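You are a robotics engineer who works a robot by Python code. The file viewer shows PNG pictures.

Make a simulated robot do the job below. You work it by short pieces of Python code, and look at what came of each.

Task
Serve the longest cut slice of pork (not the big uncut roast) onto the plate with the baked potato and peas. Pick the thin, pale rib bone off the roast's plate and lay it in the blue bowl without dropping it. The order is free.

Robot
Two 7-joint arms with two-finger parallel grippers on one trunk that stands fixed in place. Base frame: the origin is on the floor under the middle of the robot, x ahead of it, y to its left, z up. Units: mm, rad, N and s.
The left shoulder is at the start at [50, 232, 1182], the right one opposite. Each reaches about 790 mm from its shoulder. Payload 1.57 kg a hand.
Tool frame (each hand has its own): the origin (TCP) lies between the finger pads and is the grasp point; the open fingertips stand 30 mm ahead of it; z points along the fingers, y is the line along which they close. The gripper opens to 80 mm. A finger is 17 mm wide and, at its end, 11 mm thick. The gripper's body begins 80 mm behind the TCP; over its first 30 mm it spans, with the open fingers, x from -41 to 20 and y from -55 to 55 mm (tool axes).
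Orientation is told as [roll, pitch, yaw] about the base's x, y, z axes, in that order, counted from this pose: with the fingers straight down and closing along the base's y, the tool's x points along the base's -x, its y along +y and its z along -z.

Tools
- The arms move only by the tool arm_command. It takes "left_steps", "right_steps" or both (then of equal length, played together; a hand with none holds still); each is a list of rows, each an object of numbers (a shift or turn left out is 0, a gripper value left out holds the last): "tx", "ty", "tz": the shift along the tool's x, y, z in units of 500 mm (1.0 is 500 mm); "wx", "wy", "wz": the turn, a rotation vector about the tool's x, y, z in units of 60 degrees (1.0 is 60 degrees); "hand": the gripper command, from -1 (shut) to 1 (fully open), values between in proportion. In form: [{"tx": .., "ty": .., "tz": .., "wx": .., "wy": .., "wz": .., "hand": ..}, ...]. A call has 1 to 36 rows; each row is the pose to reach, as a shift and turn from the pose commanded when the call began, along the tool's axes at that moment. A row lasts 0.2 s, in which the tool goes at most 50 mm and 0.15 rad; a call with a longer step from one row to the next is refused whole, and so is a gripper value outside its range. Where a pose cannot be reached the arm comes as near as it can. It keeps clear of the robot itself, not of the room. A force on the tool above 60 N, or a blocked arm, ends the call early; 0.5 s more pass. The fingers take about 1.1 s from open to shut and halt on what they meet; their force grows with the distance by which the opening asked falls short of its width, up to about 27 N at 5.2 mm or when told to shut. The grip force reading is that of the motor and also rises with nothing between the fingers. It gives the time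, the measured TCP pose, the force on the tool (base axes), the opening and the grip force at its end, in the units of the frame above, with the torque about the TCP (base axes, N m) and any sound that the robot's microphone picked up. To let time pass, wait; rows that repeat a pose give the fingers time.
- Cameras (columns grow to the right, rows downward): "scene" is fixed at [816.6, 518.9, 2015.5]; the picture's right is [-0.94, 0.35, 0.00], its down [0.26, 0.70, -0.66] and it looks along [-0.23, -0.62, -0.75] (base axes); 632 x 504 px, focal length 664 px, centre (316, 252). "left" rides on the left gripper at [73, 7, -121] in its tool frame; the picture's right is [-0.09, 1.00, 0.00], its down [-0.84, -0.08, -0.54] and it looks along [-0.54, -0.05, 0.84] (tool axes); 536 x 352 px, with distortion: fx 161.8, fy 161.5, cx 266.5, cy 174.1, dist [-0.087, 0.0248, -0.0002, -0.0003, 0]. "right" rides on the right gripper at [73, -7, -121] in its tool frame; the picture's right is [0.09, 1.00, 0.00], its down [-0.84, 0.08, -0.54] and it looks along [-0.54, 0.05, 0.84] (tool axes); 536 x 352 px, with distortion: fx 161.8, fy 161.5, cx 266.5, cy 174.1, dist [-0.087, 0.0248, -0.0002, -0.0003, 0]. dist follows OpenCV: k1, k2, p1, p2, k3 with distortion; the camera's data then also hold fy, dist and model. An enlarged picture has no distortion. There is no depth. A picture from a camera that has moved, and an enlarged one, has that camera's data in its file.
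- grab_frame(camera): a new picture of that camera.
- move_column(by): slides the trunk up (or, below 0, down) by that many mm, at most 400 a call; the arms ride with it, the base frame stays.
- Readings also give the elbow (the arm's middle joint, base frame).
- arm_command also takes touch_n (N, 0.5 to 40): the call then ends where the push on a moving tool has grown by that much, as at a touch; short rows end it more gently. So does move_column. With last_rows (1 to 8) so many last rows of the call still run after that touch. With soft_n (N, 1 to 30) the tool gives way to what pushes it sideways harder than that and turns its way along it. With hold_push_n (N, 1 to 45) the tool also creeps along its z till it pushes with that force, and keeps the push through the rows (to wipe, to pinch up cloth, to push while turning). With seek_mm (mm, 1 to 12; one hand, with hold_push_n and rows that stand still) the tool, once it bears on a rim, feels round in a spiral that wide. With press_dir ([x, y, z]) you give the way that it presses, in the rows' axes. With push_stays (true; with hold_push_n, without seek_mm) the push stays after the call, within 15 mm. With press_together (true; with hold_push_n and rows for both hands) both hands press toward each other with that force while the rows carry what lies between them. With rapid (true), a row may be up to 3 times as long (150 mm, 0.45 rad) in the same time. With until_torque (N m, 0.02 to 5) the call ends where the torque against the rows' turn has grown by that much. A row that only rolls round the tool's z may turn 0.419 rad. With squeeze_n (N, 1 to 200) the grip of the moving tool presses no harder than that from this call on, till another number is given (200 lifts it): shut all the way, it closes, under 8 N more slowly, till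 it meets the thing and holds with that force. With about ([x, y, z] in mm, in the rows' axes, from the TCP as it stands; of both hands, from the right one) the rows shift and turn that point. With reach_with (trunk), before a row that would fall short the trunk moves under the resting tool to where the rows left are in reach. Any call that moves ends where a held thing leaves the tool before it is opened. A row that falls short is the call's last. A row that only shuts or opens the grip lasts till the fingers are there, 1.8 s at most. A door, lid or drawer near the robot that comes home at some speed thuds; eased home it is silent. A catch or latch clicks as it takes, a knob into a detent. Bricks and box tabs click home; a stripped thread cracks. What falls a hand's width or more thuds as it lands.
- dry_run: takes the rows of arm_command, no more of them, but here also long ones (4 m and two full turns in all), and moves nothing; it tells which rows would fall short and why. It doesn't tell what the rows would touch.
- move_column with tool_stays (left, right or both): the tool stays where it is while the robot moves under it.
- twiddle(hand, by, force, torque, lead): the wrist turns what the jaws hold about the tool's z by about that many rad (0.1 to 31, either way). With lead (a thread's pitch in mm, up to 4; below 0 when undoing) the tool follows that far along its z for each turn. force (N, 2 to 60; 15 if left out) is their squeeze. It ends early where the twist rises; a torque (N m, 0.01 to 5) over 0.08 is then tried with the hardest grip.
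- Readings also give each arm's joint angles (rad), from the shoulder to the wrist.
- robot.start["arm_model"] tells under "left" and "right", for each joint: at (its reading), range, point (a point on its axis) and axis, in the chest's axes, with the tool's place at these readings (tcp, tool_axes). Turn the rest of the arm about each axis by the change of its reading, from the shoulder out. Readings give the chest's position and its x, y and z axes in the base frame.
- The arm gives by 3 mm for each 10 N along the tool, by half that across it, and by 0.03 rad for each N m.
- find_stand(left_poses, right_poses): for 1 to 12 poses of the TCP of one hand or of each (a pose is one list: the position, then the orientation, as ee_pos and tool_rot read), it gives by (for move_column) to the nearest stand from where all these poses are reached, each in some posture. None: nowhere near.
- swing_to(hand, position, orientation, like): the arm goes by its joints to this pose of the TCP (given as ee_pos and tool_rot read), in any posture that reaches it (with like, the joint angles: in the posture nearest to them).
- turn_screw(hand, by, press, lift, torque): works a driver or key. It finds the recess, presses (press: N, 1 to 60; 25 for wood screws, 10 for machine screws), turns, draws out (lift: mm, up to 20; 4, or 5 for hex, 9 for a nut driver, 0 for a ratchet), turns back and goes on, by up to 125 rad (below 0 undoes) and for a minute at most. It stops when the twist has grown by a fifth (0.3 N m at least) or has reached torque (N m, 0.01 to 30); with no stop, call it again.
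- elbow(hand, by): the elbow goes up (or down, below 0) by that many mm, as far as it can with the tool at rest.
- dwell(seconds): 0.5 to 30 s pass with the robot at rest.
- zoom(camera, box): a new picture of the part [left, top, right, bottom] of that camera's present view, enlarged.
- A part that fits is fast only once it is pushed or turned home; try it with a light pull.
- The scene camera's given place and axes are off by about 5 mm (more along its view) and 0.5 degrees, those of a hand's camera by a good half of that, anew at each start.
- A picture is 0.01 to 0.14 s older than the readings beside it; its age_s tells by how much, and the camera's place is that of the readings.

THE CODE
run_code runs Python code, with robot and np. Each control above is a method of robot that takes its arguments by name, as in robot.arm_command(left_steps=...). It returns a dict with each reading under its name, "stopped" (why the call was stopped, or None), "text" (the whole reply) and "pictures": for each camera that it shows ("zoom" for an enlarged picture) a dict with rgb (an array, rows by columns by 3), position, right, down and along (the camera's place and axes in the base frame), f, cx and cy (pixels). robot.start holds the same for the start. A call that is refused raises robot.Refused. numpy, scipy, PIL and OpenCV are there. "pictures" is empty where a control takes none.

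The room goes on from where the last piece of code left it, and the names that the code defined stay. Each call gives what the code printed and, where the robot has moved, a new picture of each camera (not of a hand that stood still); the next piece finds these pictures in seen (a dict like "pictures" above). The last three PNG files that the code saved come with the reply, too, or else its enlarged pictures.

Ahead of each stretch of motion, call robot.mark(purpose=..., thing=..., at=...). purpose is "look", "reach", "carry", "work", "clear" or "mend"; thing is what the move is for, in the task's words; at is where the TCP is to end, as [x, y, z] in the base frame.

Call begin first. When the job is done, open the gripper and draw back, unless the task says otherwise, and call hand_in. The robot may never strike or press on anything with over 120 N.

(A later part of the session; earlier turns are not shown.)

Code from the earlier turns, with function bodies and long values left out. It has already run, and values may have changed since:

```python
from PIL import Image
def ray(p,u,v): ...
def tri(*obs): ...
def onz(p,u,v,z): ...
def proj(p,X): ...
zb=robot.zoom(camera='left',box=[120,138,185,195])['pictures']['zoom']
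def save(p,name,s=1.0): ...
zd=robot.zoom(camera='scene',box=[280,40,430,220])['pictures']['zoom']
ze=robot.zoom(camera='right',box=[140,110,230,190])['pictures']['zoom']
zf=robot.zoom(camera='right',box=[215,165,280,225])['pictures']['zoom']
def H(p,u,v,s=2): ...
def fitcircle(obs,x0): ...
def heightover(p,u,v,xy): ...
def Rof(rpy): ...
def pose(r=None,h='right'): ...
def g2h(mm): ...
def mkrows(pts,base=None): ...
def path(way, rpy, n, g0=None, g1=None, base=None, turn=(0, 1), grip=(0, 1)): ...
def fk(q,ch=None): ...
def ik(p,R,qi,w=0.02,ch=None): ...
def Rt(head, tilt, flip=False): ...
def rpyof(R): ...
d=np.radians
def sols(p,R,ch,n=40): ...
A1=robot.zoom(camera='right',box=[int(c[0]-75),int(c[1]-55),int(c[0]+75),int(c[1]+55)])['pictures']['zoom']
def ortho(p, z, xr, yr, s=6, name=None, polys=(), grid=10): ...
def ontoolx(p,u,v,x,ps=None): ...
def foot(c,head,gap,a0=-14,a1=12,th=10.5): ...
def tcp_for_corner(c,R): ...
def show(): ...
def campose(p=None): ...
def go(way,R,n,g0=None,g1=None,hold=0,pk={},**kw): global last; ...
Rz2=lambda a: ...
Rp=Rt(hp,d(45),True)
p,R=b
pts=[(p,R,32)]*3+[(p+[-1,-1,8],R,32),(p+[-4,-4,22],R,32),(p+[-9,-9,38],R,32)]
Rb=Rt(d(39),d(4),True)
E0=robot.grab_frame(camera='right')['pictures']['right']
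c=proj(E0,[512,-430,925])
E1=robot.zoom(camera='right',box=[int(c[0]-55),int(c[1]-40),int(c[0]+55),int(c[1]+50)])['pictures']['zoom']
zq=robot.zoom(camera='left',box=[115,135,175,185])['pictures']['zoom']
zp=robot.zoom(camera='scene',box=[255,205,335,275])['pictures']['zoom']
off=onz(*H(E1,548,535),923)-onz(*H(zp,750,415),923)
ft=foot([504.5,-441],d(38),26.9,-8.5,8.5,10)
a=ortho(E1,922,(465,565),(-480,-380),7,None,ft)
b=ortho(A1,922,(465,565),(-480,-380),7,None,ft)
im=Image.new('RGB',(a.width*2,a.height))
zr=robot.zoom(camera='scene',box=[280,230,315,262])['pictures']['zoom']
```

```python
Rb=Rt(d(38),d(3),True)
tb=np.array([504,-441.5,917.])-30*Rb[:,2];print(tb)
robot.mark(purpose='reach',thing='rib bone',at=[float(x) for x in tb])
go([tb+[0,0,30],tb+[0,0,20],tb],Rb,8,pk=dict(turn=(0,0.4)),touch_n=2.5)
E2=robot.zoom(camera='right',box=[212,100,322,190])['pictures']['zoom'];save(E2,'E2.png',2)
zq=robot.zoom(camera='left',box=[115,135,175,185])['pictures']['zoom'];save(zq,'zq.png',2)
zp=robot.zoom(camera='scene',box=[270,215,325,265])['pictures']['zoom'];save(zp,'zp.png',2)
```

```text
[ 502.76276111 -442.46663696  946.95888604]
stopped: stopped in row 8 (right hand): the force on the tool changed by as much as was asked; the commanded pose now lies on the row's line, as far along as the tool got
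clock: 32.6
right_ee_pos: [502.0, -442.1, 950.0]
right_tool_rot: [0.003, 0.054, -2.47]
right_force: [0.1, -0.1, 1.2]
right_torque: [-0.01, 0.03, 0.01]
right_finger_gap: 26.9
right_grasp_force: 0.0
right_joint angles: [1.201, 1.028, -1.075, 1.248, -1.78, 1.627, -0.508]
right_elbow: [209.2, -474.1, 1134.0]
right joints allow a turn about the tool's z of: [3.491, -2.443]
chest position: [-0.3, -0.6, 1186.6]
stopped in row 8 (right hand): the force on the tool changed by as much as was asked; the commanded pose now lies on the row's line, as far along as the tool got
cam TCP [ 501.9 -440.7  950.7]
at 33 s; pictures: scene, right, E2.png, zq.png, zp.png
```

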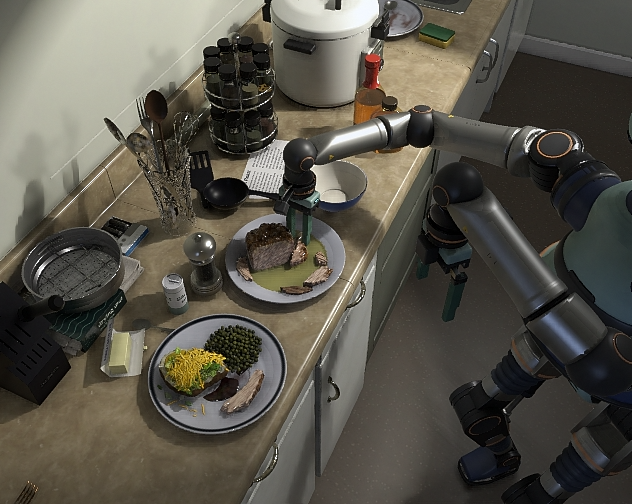

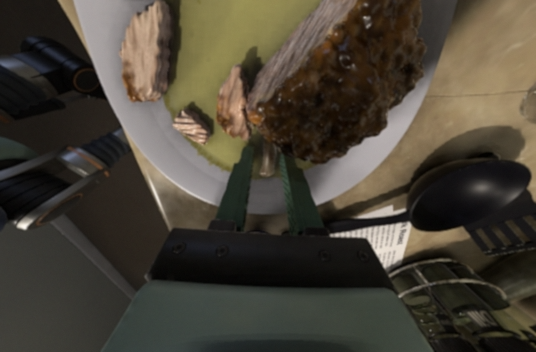

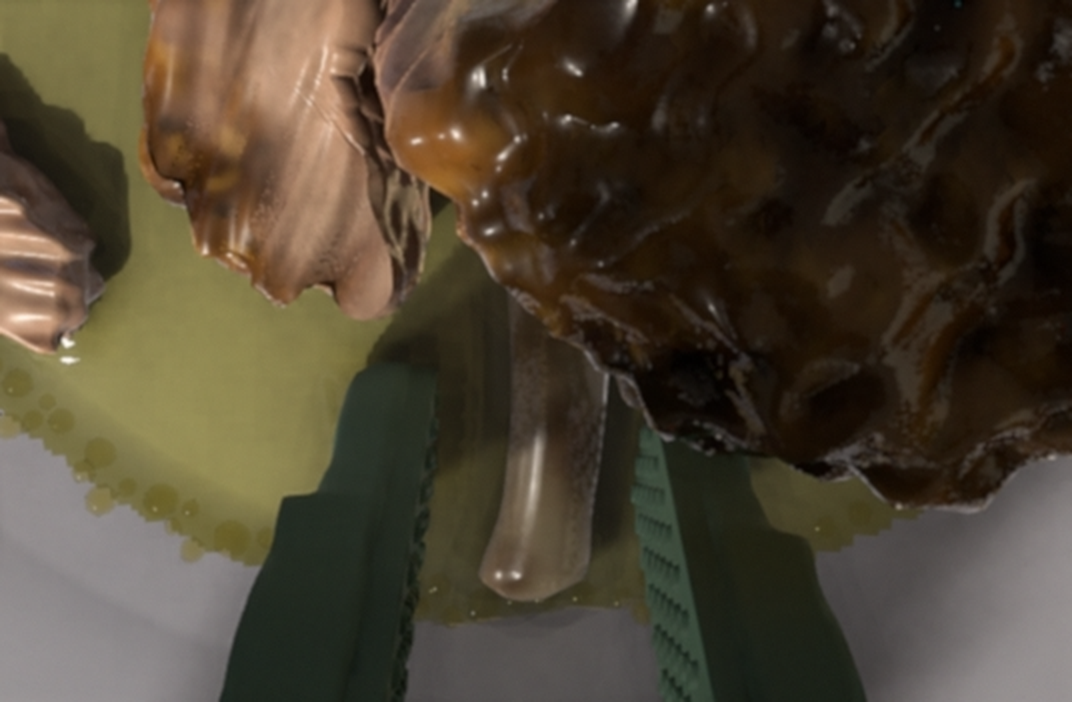

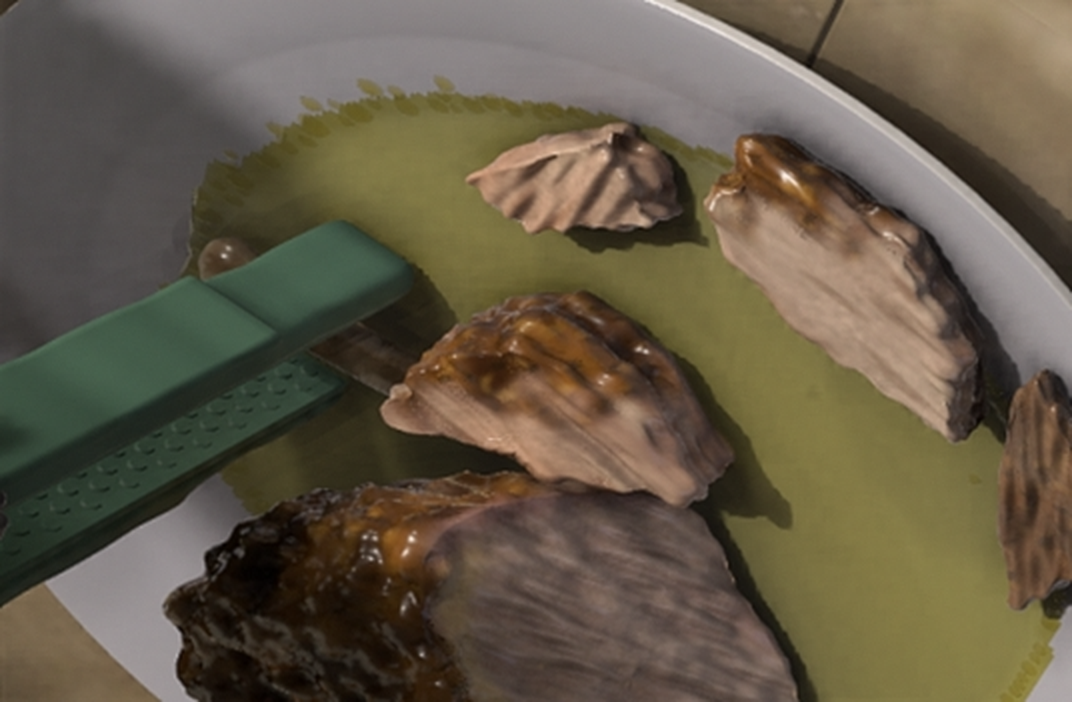

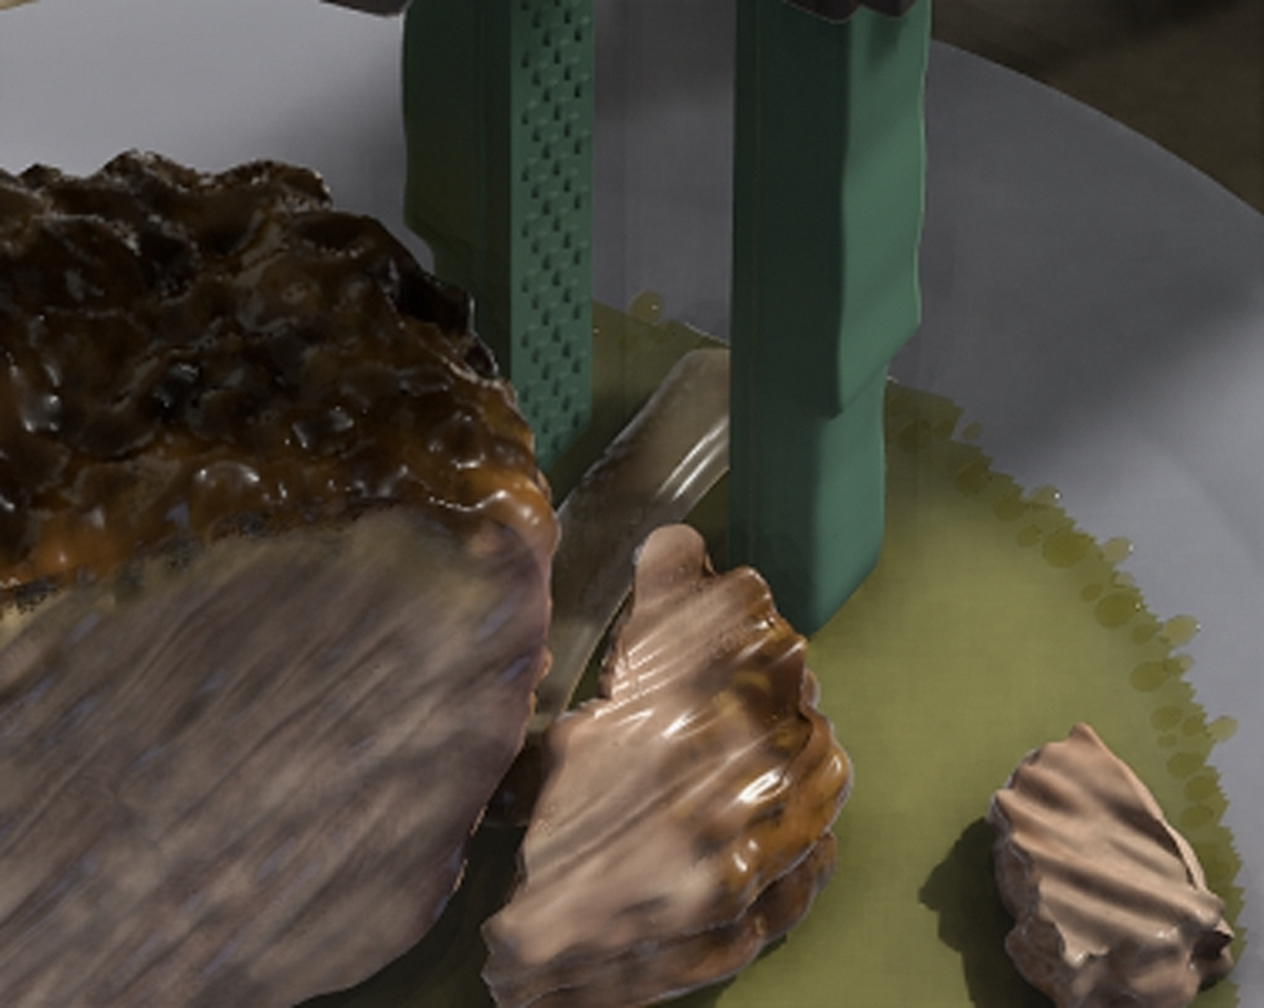

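```python
b=campose();p,R=b
rt=R[:,1]*np.array([1,1,0]);rt/=np.linalg.norm(rt)
pts=[(p+rt*1.2+[0,0,0.4],R,0)]*5
last=robot.arm_command(right_steps=mkrows(pts,b),squeeze_n=14);show()
G1=campose();print(G1[0])
E3=robot.zoom(camera='right',box=[212,100,322,190])['pictures']['zoom'];save(E3,'E3.png',2)
zq=robot.zoom(camera='left',box=[115,135,175,185])['pictures']['zoom'];save(zq,'zq.png',2)
zp=robot.zoom(camera='scene',box=[270,215,325,265])['pictures']['zoom'];save(zp,'zp.png',2)
```

```text
stopped: None
clock: 33.7
right_ee_pos: [502.5, -442.9, 949.7]
right_tool_rot: [0.0, 0.055, -2.477]
right_force: [0.2, 0.3, -0.9]
right_mean force: [-0.1, 0.12, 0.3]
right_torque: [0.0, 0.02, 0.03]
right_finger_gap: 12.9
right_grasp_force: 12.4
right_joint angles: [1.203, 1.025, -1.075, 1.239, -1.782, 1.627, -0.506]
right_elbow: [209.4, -471.0, 1137.7]
right joints allow a turn about the tool's z of: [3.491, -2.443]
chest position: [-0.2, -0.6, 1186.6]
[ 502.94475042 -442.78245295  951.67138297]
at 34 s; pictures: scene, right, E3.png, zq.png, zp.png
```

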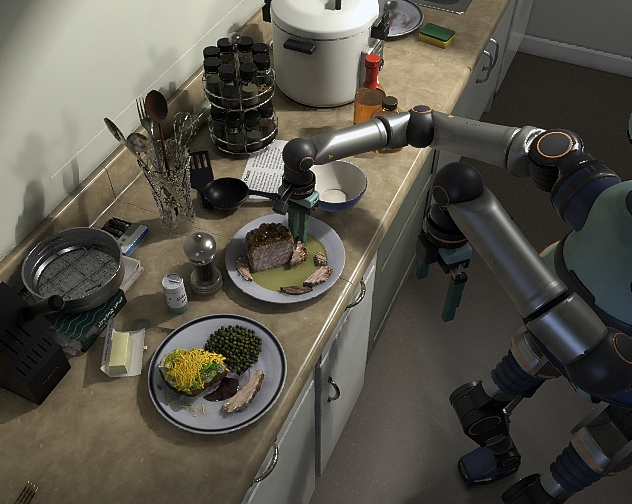

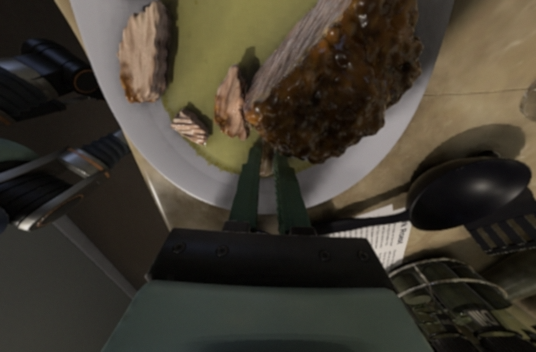

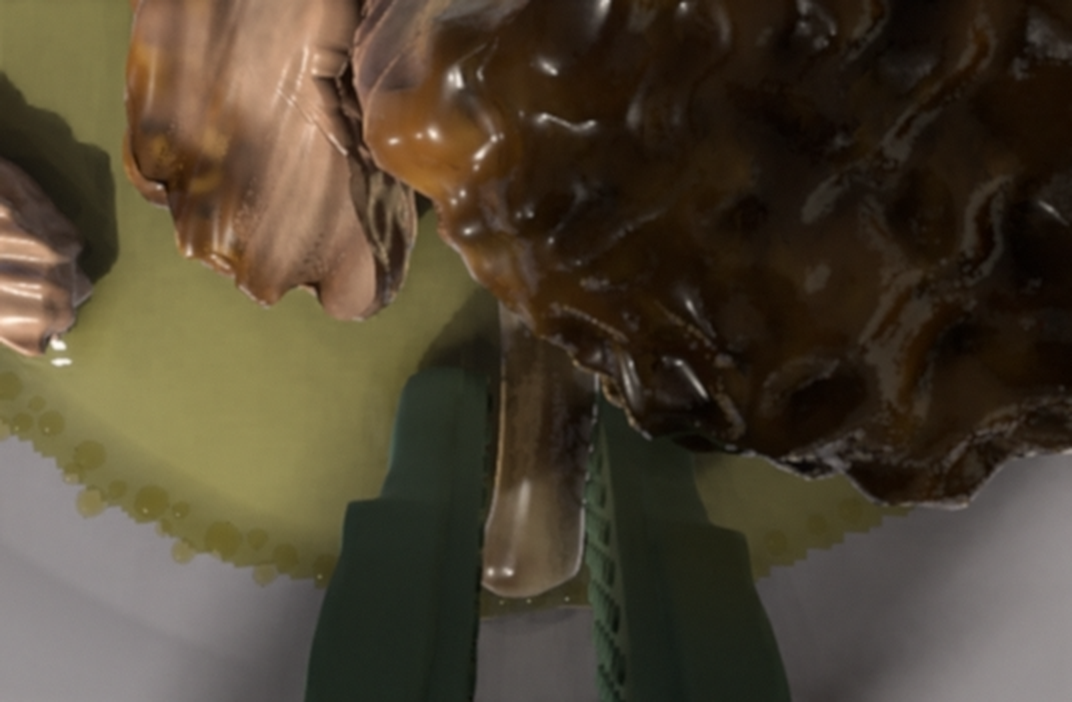

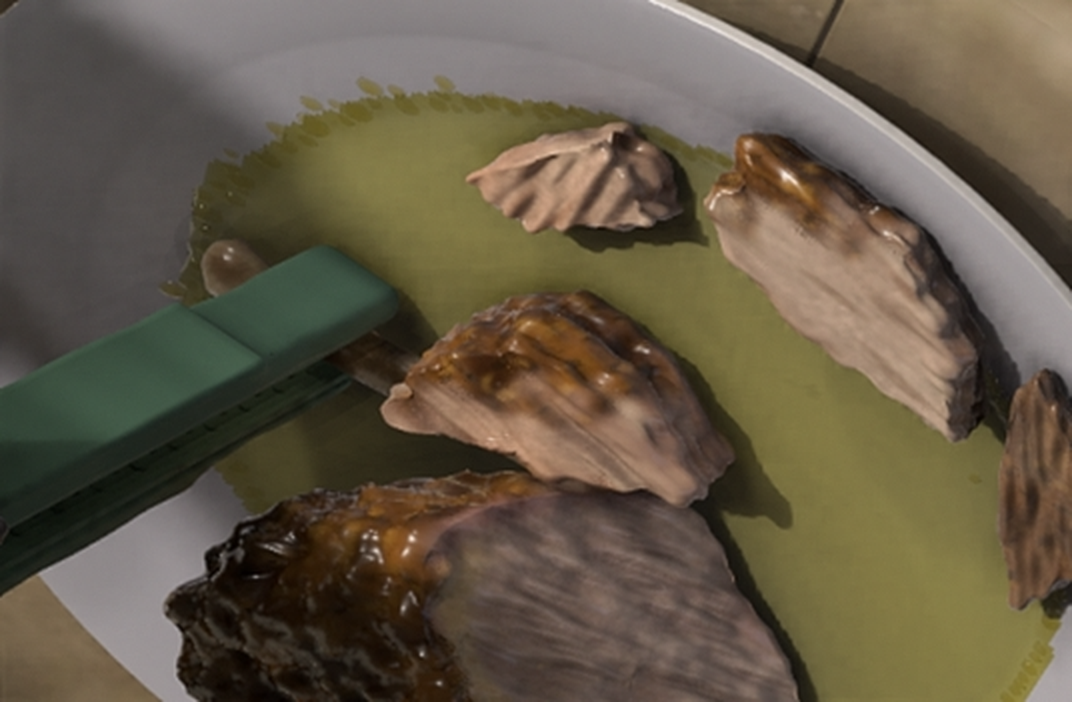

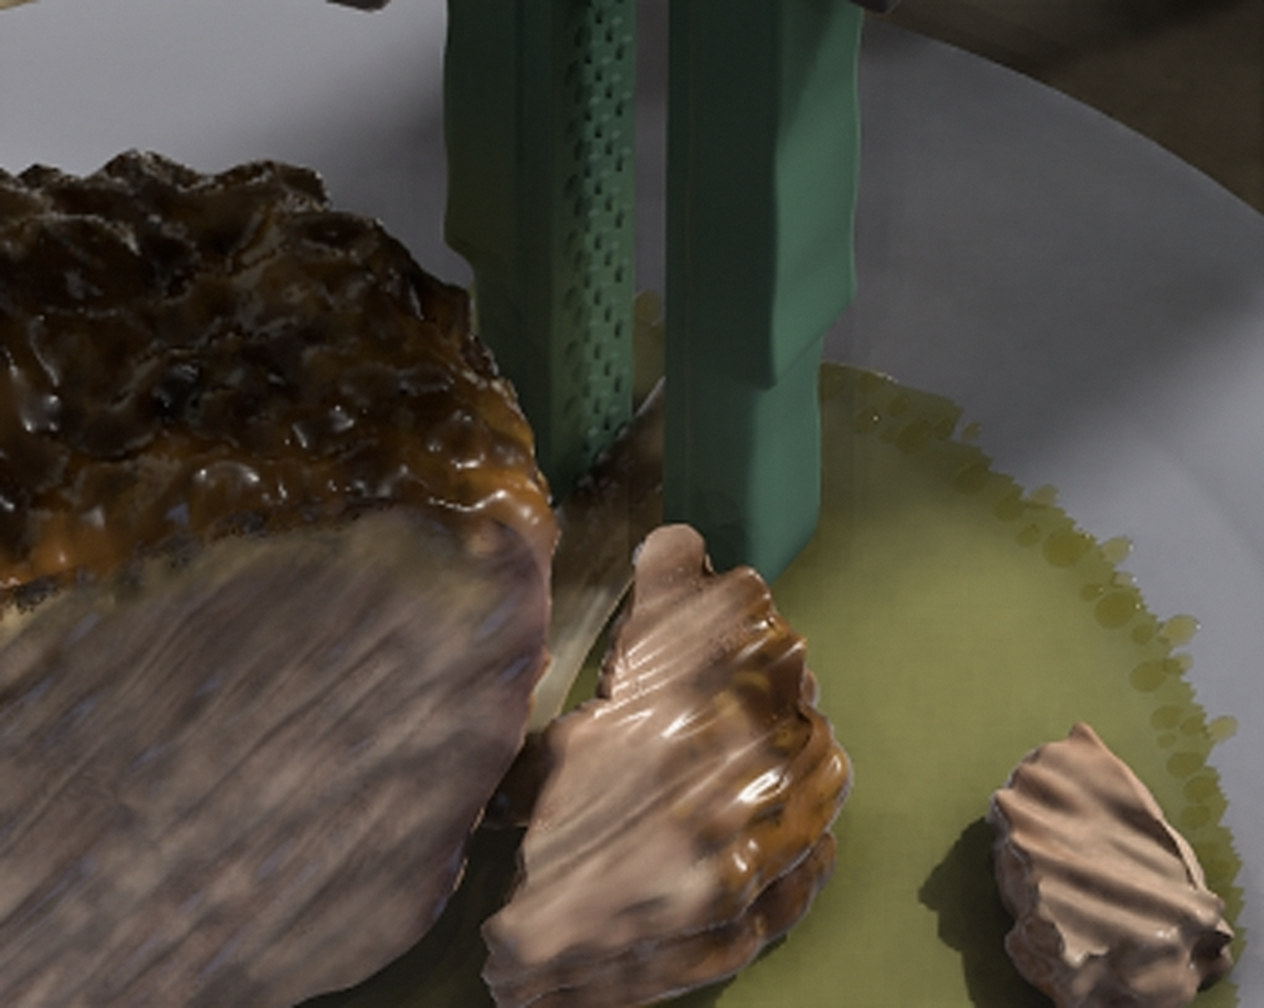

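```python
b=campose();p,R=b
hb=np.array([np.cos(d(50)),np.sin(d(50)),0])
robot.mark(purpose='carry',thing='rib bone',at=[371,-541,958])
pts=[(p-hb*s+[0,0,z],R,None) for s,z in [(1,2),(6,5),(13,9),(21,14),(29,21),(35,32),(39,46)]]
last=robot.arm_command(right_steps=mkrows(pts,b),touch_n=4);show();print(campose()[0])
E4=robot.zoom(camera='right',box=[202,70,332,190])['pictures']['zoom'];save(E4,'E4.png',2)
zq=robot.zoom(camera='left',box=[90,125,175,195])['pictures']['zoom'];save(zq,'zq.png',2)
zp=robot.zoom(camera='scene',box=[265,190,345,270])['pictures']['zoom'];save(zp,'zp.png',2)
```

```text
stopped: None
clock: 36.8
right_ee_pos: [475.0, -470.3, 998.3]
right_tool_rot: [0.002, 0.055, -2.477]
right_force: [-0.2, -0.7, -0.7]
right_torque: [0.0, 0.05, 0.01]
right_finger_gap: 12.9
right_grasp_force: 12.8
right_joint angles: [1.255, 1.136, -1.033, 1.312, -1.738, 1.728, -0.539]
right_elbow: [186.4, -491.0, 1154.3]
right joints allow a turn about the tool's z of: [3.491, -2.443]
chest position: [-0.3, -0.6, 1186.6]
[ 474.05013012 -470.88276663  997.8064182 ]
at 37 s; pictures: scene, right, E4.png, zq.png, zp.png
```

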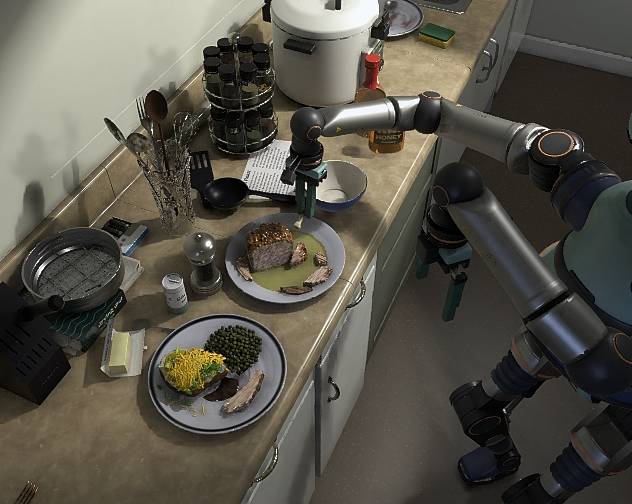

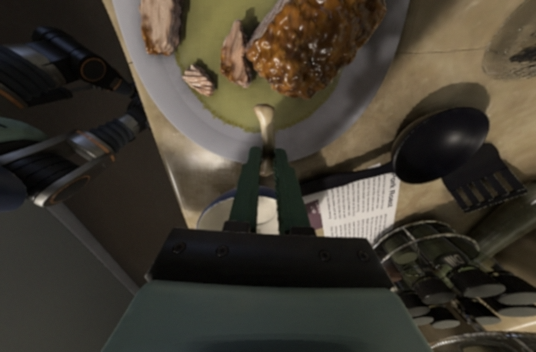

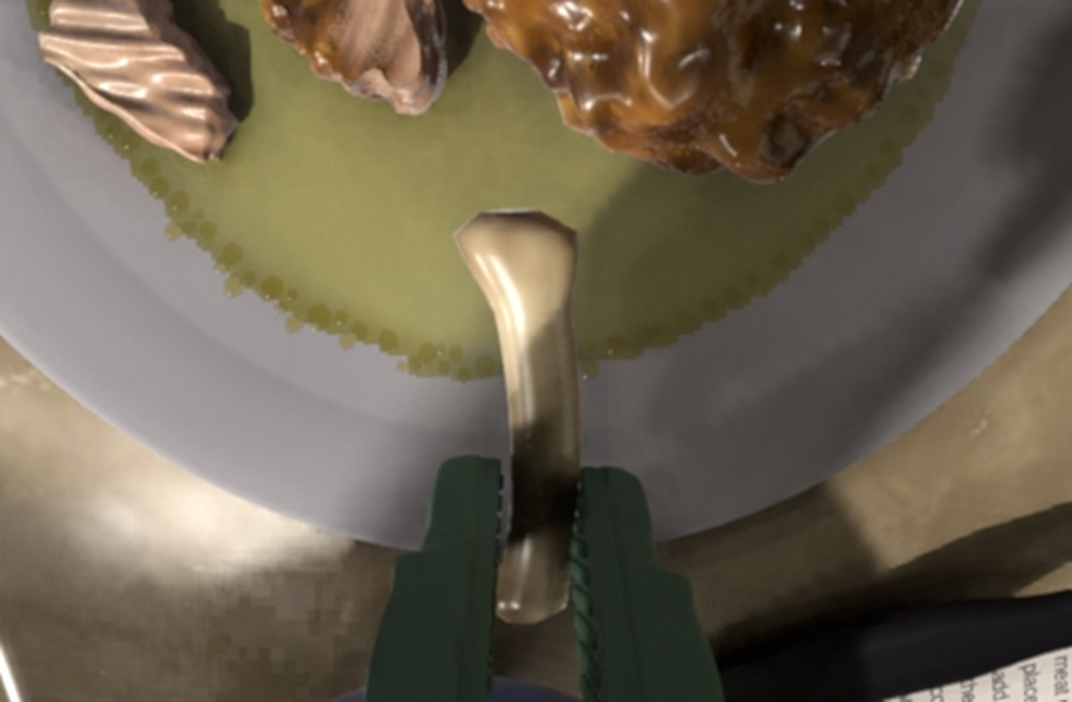

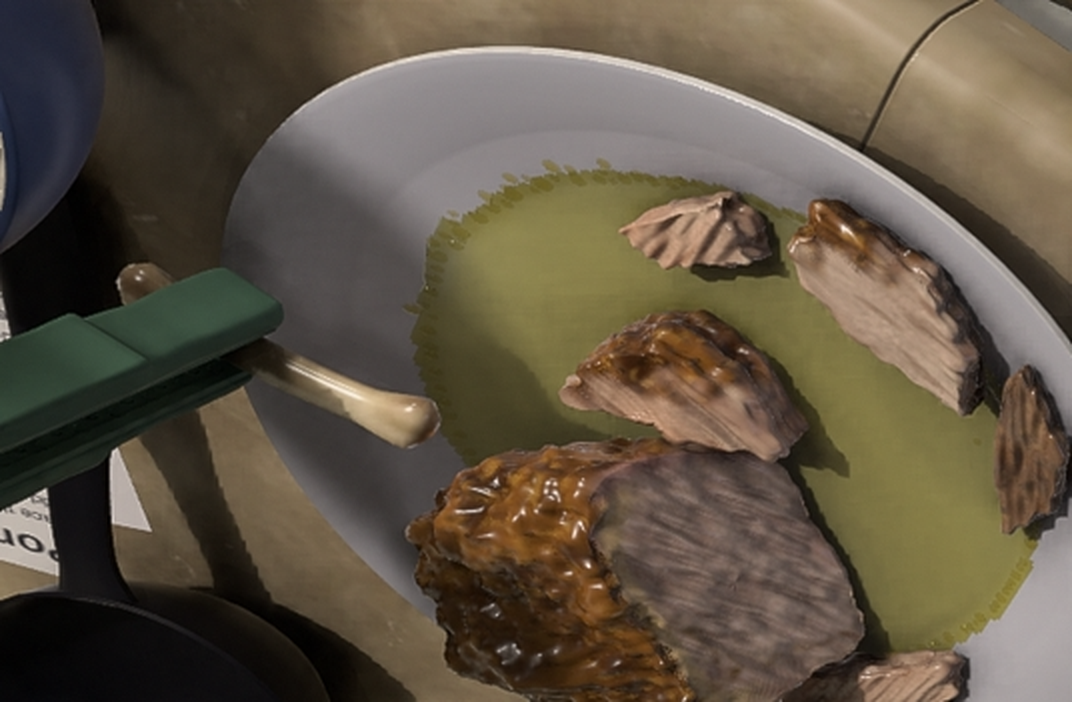

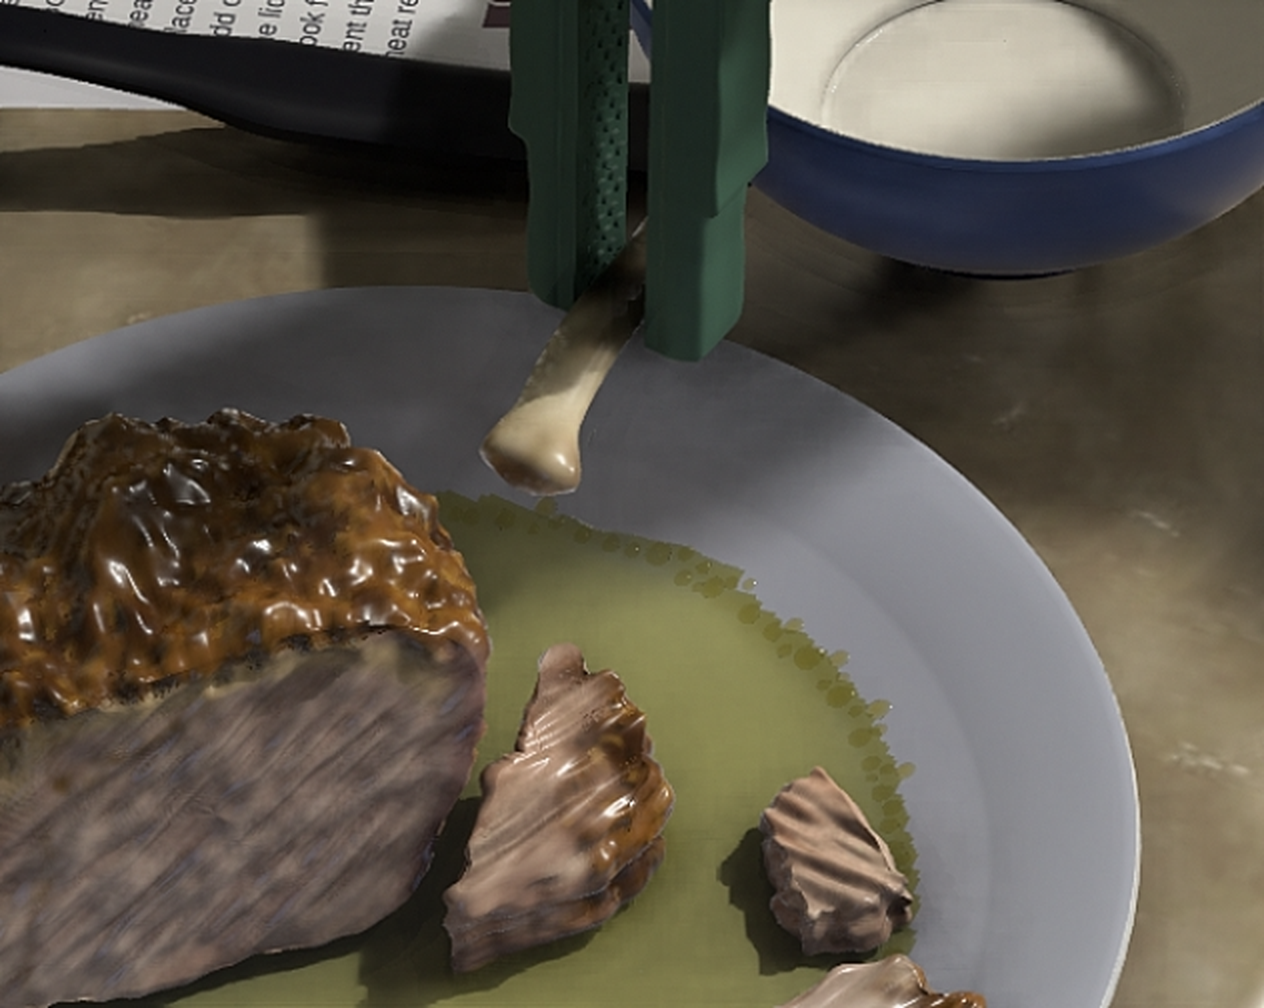

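```python
pT,RT=campose()
def ontoolz(p,u,v,z):
    o,dd=ray(p,u,v);o=RT.T@(o-pT);dd=RT.T@dd;return (o+dd*(z-o[2])/dd[2]).round(1)
print([ontoolz(*H(E4,*q),25) for q in [(515,210),(455,237),(577,240),(530,624)]])
zs=robot.zoom(camera='left',box=[0,70,110,170])['pictures']['zoom'];save(zs,'zs.png',2)
zt=robot.zoom(camera='right',box=[185,170,315,240])['pictures']['zoom'];save(zt,'zt.png',2)
zd2=dict(zd);zd2['position']=zd['position']+np.array([1.6,-11.2,0])
print('rim',fitcircle([H(zd2,*q) for q in [(340,790),(520,673),(702,795),(520,912),(400,700),(650,710),(400,880),(650,878)]]+[H(ze,*q) for q in [(292,300),(460,143),(350,175),(600,175),(740,300),(772,385),(560,568),(400,497),(330,410)]],[400,-600,980,70]))
print('floor',fitcircle([H(zd2,*q) for q in [(440,885),(515,836),(595,885),(465,850),(570,850)]]+[H(ze,*q) for q in [(510,275),(590,212),(712,320),(635,393),(545,355)]],[400,-600,930,30]))
```

```text
[array([49.9, -7.3, 25. ]), array([ 45.3, -16. ,  25. ]), array([46.6,  2.5, 25. ]), array([-23.8,   1.7,  25. ])]
rim (array([ 380.1, -532.2,  984.9,   73. ]), array([ 0.1, -1.9,  1.9, -0.2, -0.4,  0.2, -0.1,  1.1,  0.6, -0.3,  0.8,
       -0.7, -1. , -1.1,  0.6,  1.3, -0.7]))
floor (array([ 379.8, -532.4,  926.9,   33.5]), array([-1.4, -0.8, -0.1, -1.4, -0. ,  1.6, -0.2,  0.2,  0.5,  1.7]))
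at 37 s; pictures: zs.png, zt.png
```

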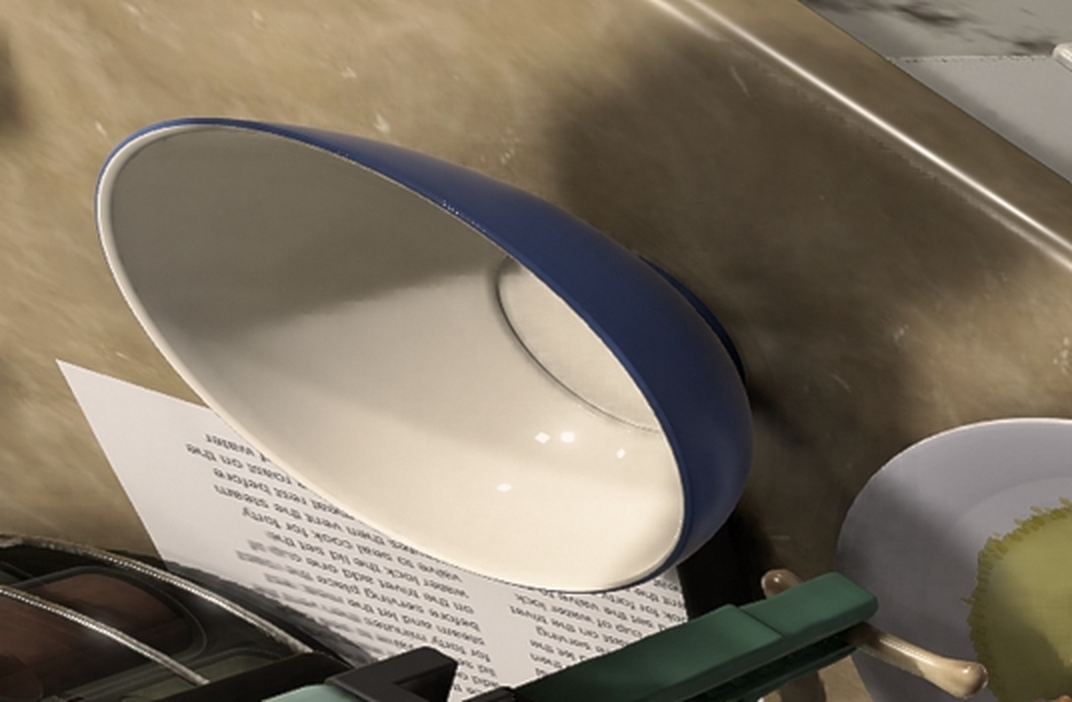

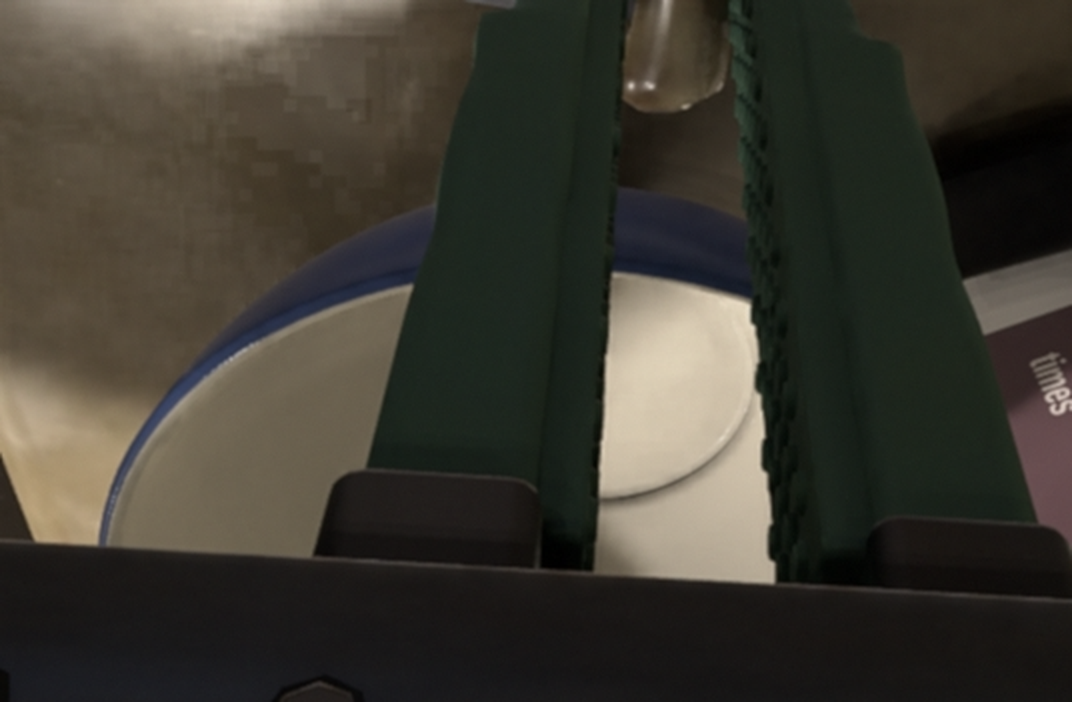

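```python
tb2=np.array([380,-532.3,0])-Rb@np.array([13,-3,25.]);tb2[2]=0;print(tb2)
way=[[474,-471,1075],[420,-510,1060],tb2+[0,0,1075],tb2+[0,0,1030],tb2+[0,0,982]]
b=campose();pts=path(way,rpyof(Rb),12,base=b)
ok=True
for p,R,g in pts:
    e=[p+R@np.array([x,0,30.]) for x in (-24,0,50)]
    print(p.round(),[(round(float(np.hypot(q[0]-380,q[1]+532))),round(float(q[2]))) for q in e])
    for q in e:
        r=np.hypot(q[0]-380,q[1]+532)
        if 60<r<86 and q[2]<997: ok=False
print(ok,robot.dry_run(right_steps=mkrows(pts,b))['text'])
if ok:
    robot.mark(purpose='carry',thing='rib bone',at=[float(tb2[0]),float(tb2[1]),958])
    go(way,Rb,12)
    F1=robot.zoom(camera='right',box=[182,60,352,220])['pictures']['zoom'];save(F1,'F1.png',2)
    zp=robot.zoom(camera='scene',box=[295,145,375,220])['pictures']['zoom'];save(zp,'zp.png',2)
```

```text
[ 370.58585146 -543.46219359    0.        ]
[ 474. -471. 1007.] [(90, 976), (113, 977), (163, 980)]
[ 472. -473. 1021.] [(87, 989), (111, 991), (161, 993)]
[ 465. -477. 1037.] [(79, 1005), (103, 1007), (152, 1009)]
[ 452. -487. 1050.] [(63, 1019), (87, 1020), (137, 1023)]
[ 435. -499. 1058.] [(42, 1026), (65, 1028), (115, 1030)]
[ 415. -513. 1059.] [(18, 1028), (42, 1029), (91, 1032)]
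[ 396. -526. 1055.] [(8, 1023), (19, 1025), (68, 1027)]
[ 381. -537. 1042.] [(25, 1010), (4, 1012), (49, 1014)]
[ 373. -542. 1023.] [(34, 992), (10, 993), (40, 996)]
[ 371. -543. 1005.] [(36, 974), (13, 975), (38, 978)]
[ 371. -543.  991.] [(37, 960), (13, 961), (37, 964)]
[ 371. -543.  982.] [(37, 951), (13, 952), (37, 955)]
True every row is in reach
stopped: None
clock: 39.5
right_ee_pos: [372.8, -545.4, 980.6]
right_tool_rot: [0.0, 0.055, -2.479]
right_force: [-0.2, 0.0, 0.3]
right_torque: [0.01, 0.01, 0.02]
right_finger_gap: 12.9
right_grasp_force: 12.6
right_joint angles: [1.096, 1.534, -1.068, 1.517, -1.555, 1.557, -0.686]
right_elbow: [79.4, -524.8, 1181.0]
right joints allow a turn about the tool's z of: [3.665, -2.269]
chest position: [-0.1, -0.6, 1186.6]
cam TCP [ 372.2 -544.6  980.5]
at 40 s; pictures: scene, right, F1.png, zp.png
```

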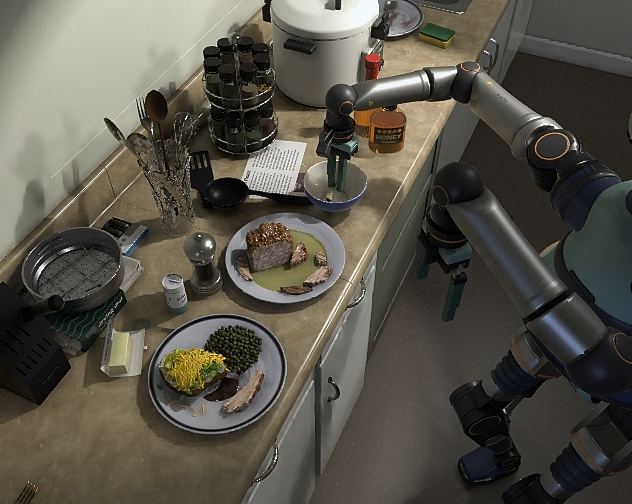

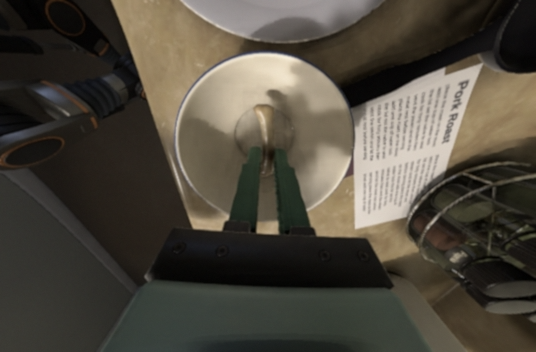

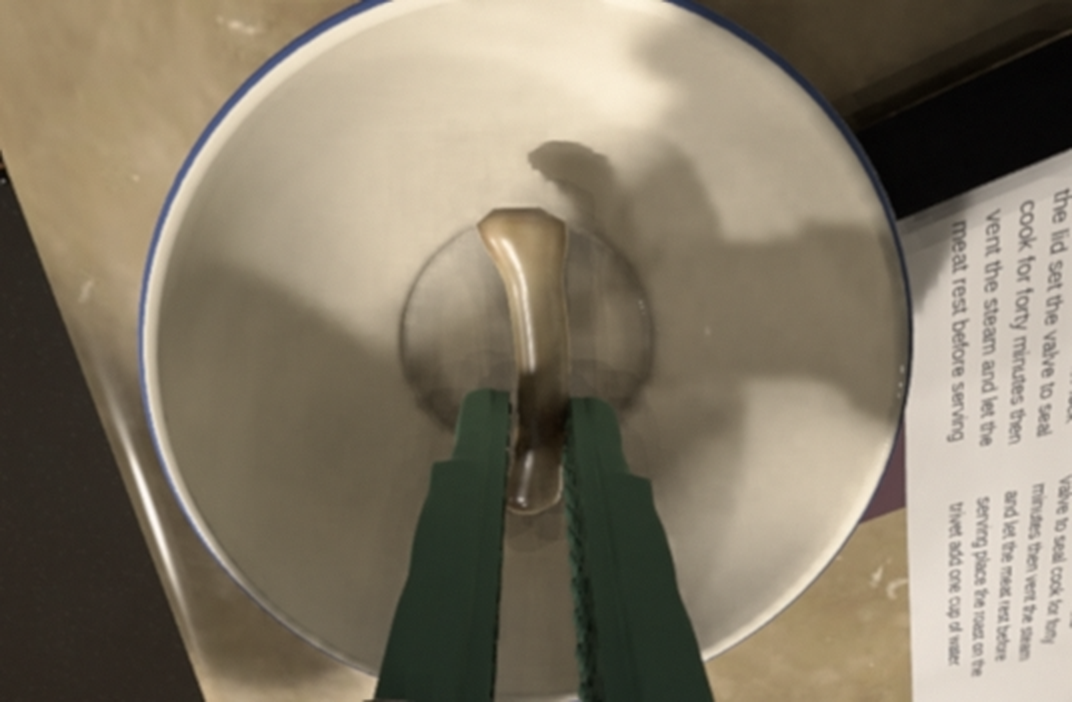

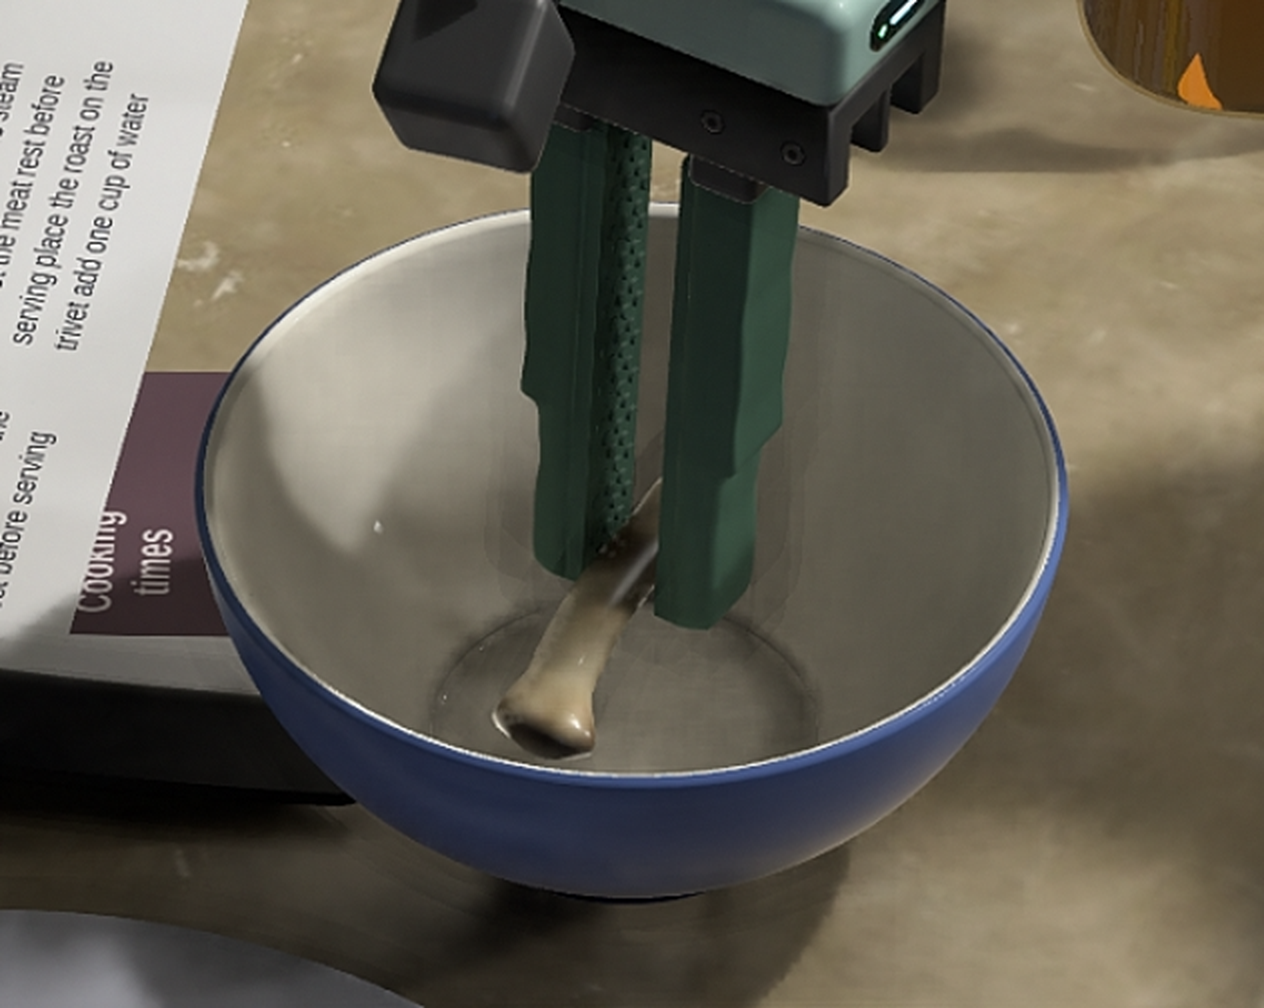

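```python
go([tb2+[0,0,950]],Rb,6,touch_n=2)
F1=robot.zoom(camera='right',box=[202,80,332,200])['pictures']['zoom'];save(F1,'F1.png',2)
zp=robot.zoom(camera='scene',box=[300,155,370,215])['pictures']['zoom'];save(zp,'zp.png',2)
```

```text
stopped: stopped in row 6 (right hand): the force on the tool changed by as much as was asked; the commanded pose now lies on the row's line, as far along as the tool got
clock: 41.7
right_ee_pos: [371.2, -544.7, 953.4]
right_tool_rot: [0.0, 0.055, -2.479]
right_force: [0.0, 0.6, 1.3]
right_torque: [0.03, 0.0, 0.0]
right_finger_gap: 12.9
right_grasp_force: 12.7
right_joint angles: [1.042, 1.534, -1.103, 1.52, -1.552, 1.468, -0.686]
right_elbow: [81.0, -525.1, 1180.7]
right joints allow a turn about the tool's z of: [3.665, -2.269]
chest position: [-0.2, -0.6, 1186.6]
stopped in row 6 (right hand): the force on the tool changed by as much as was asked; the commanded pose now lies on the row's line, as far along as the tool got
cam TCP [ 370.9 -542.9  953.2]
at 42 s; pictures: scene, right, F1.png, zp.png
```

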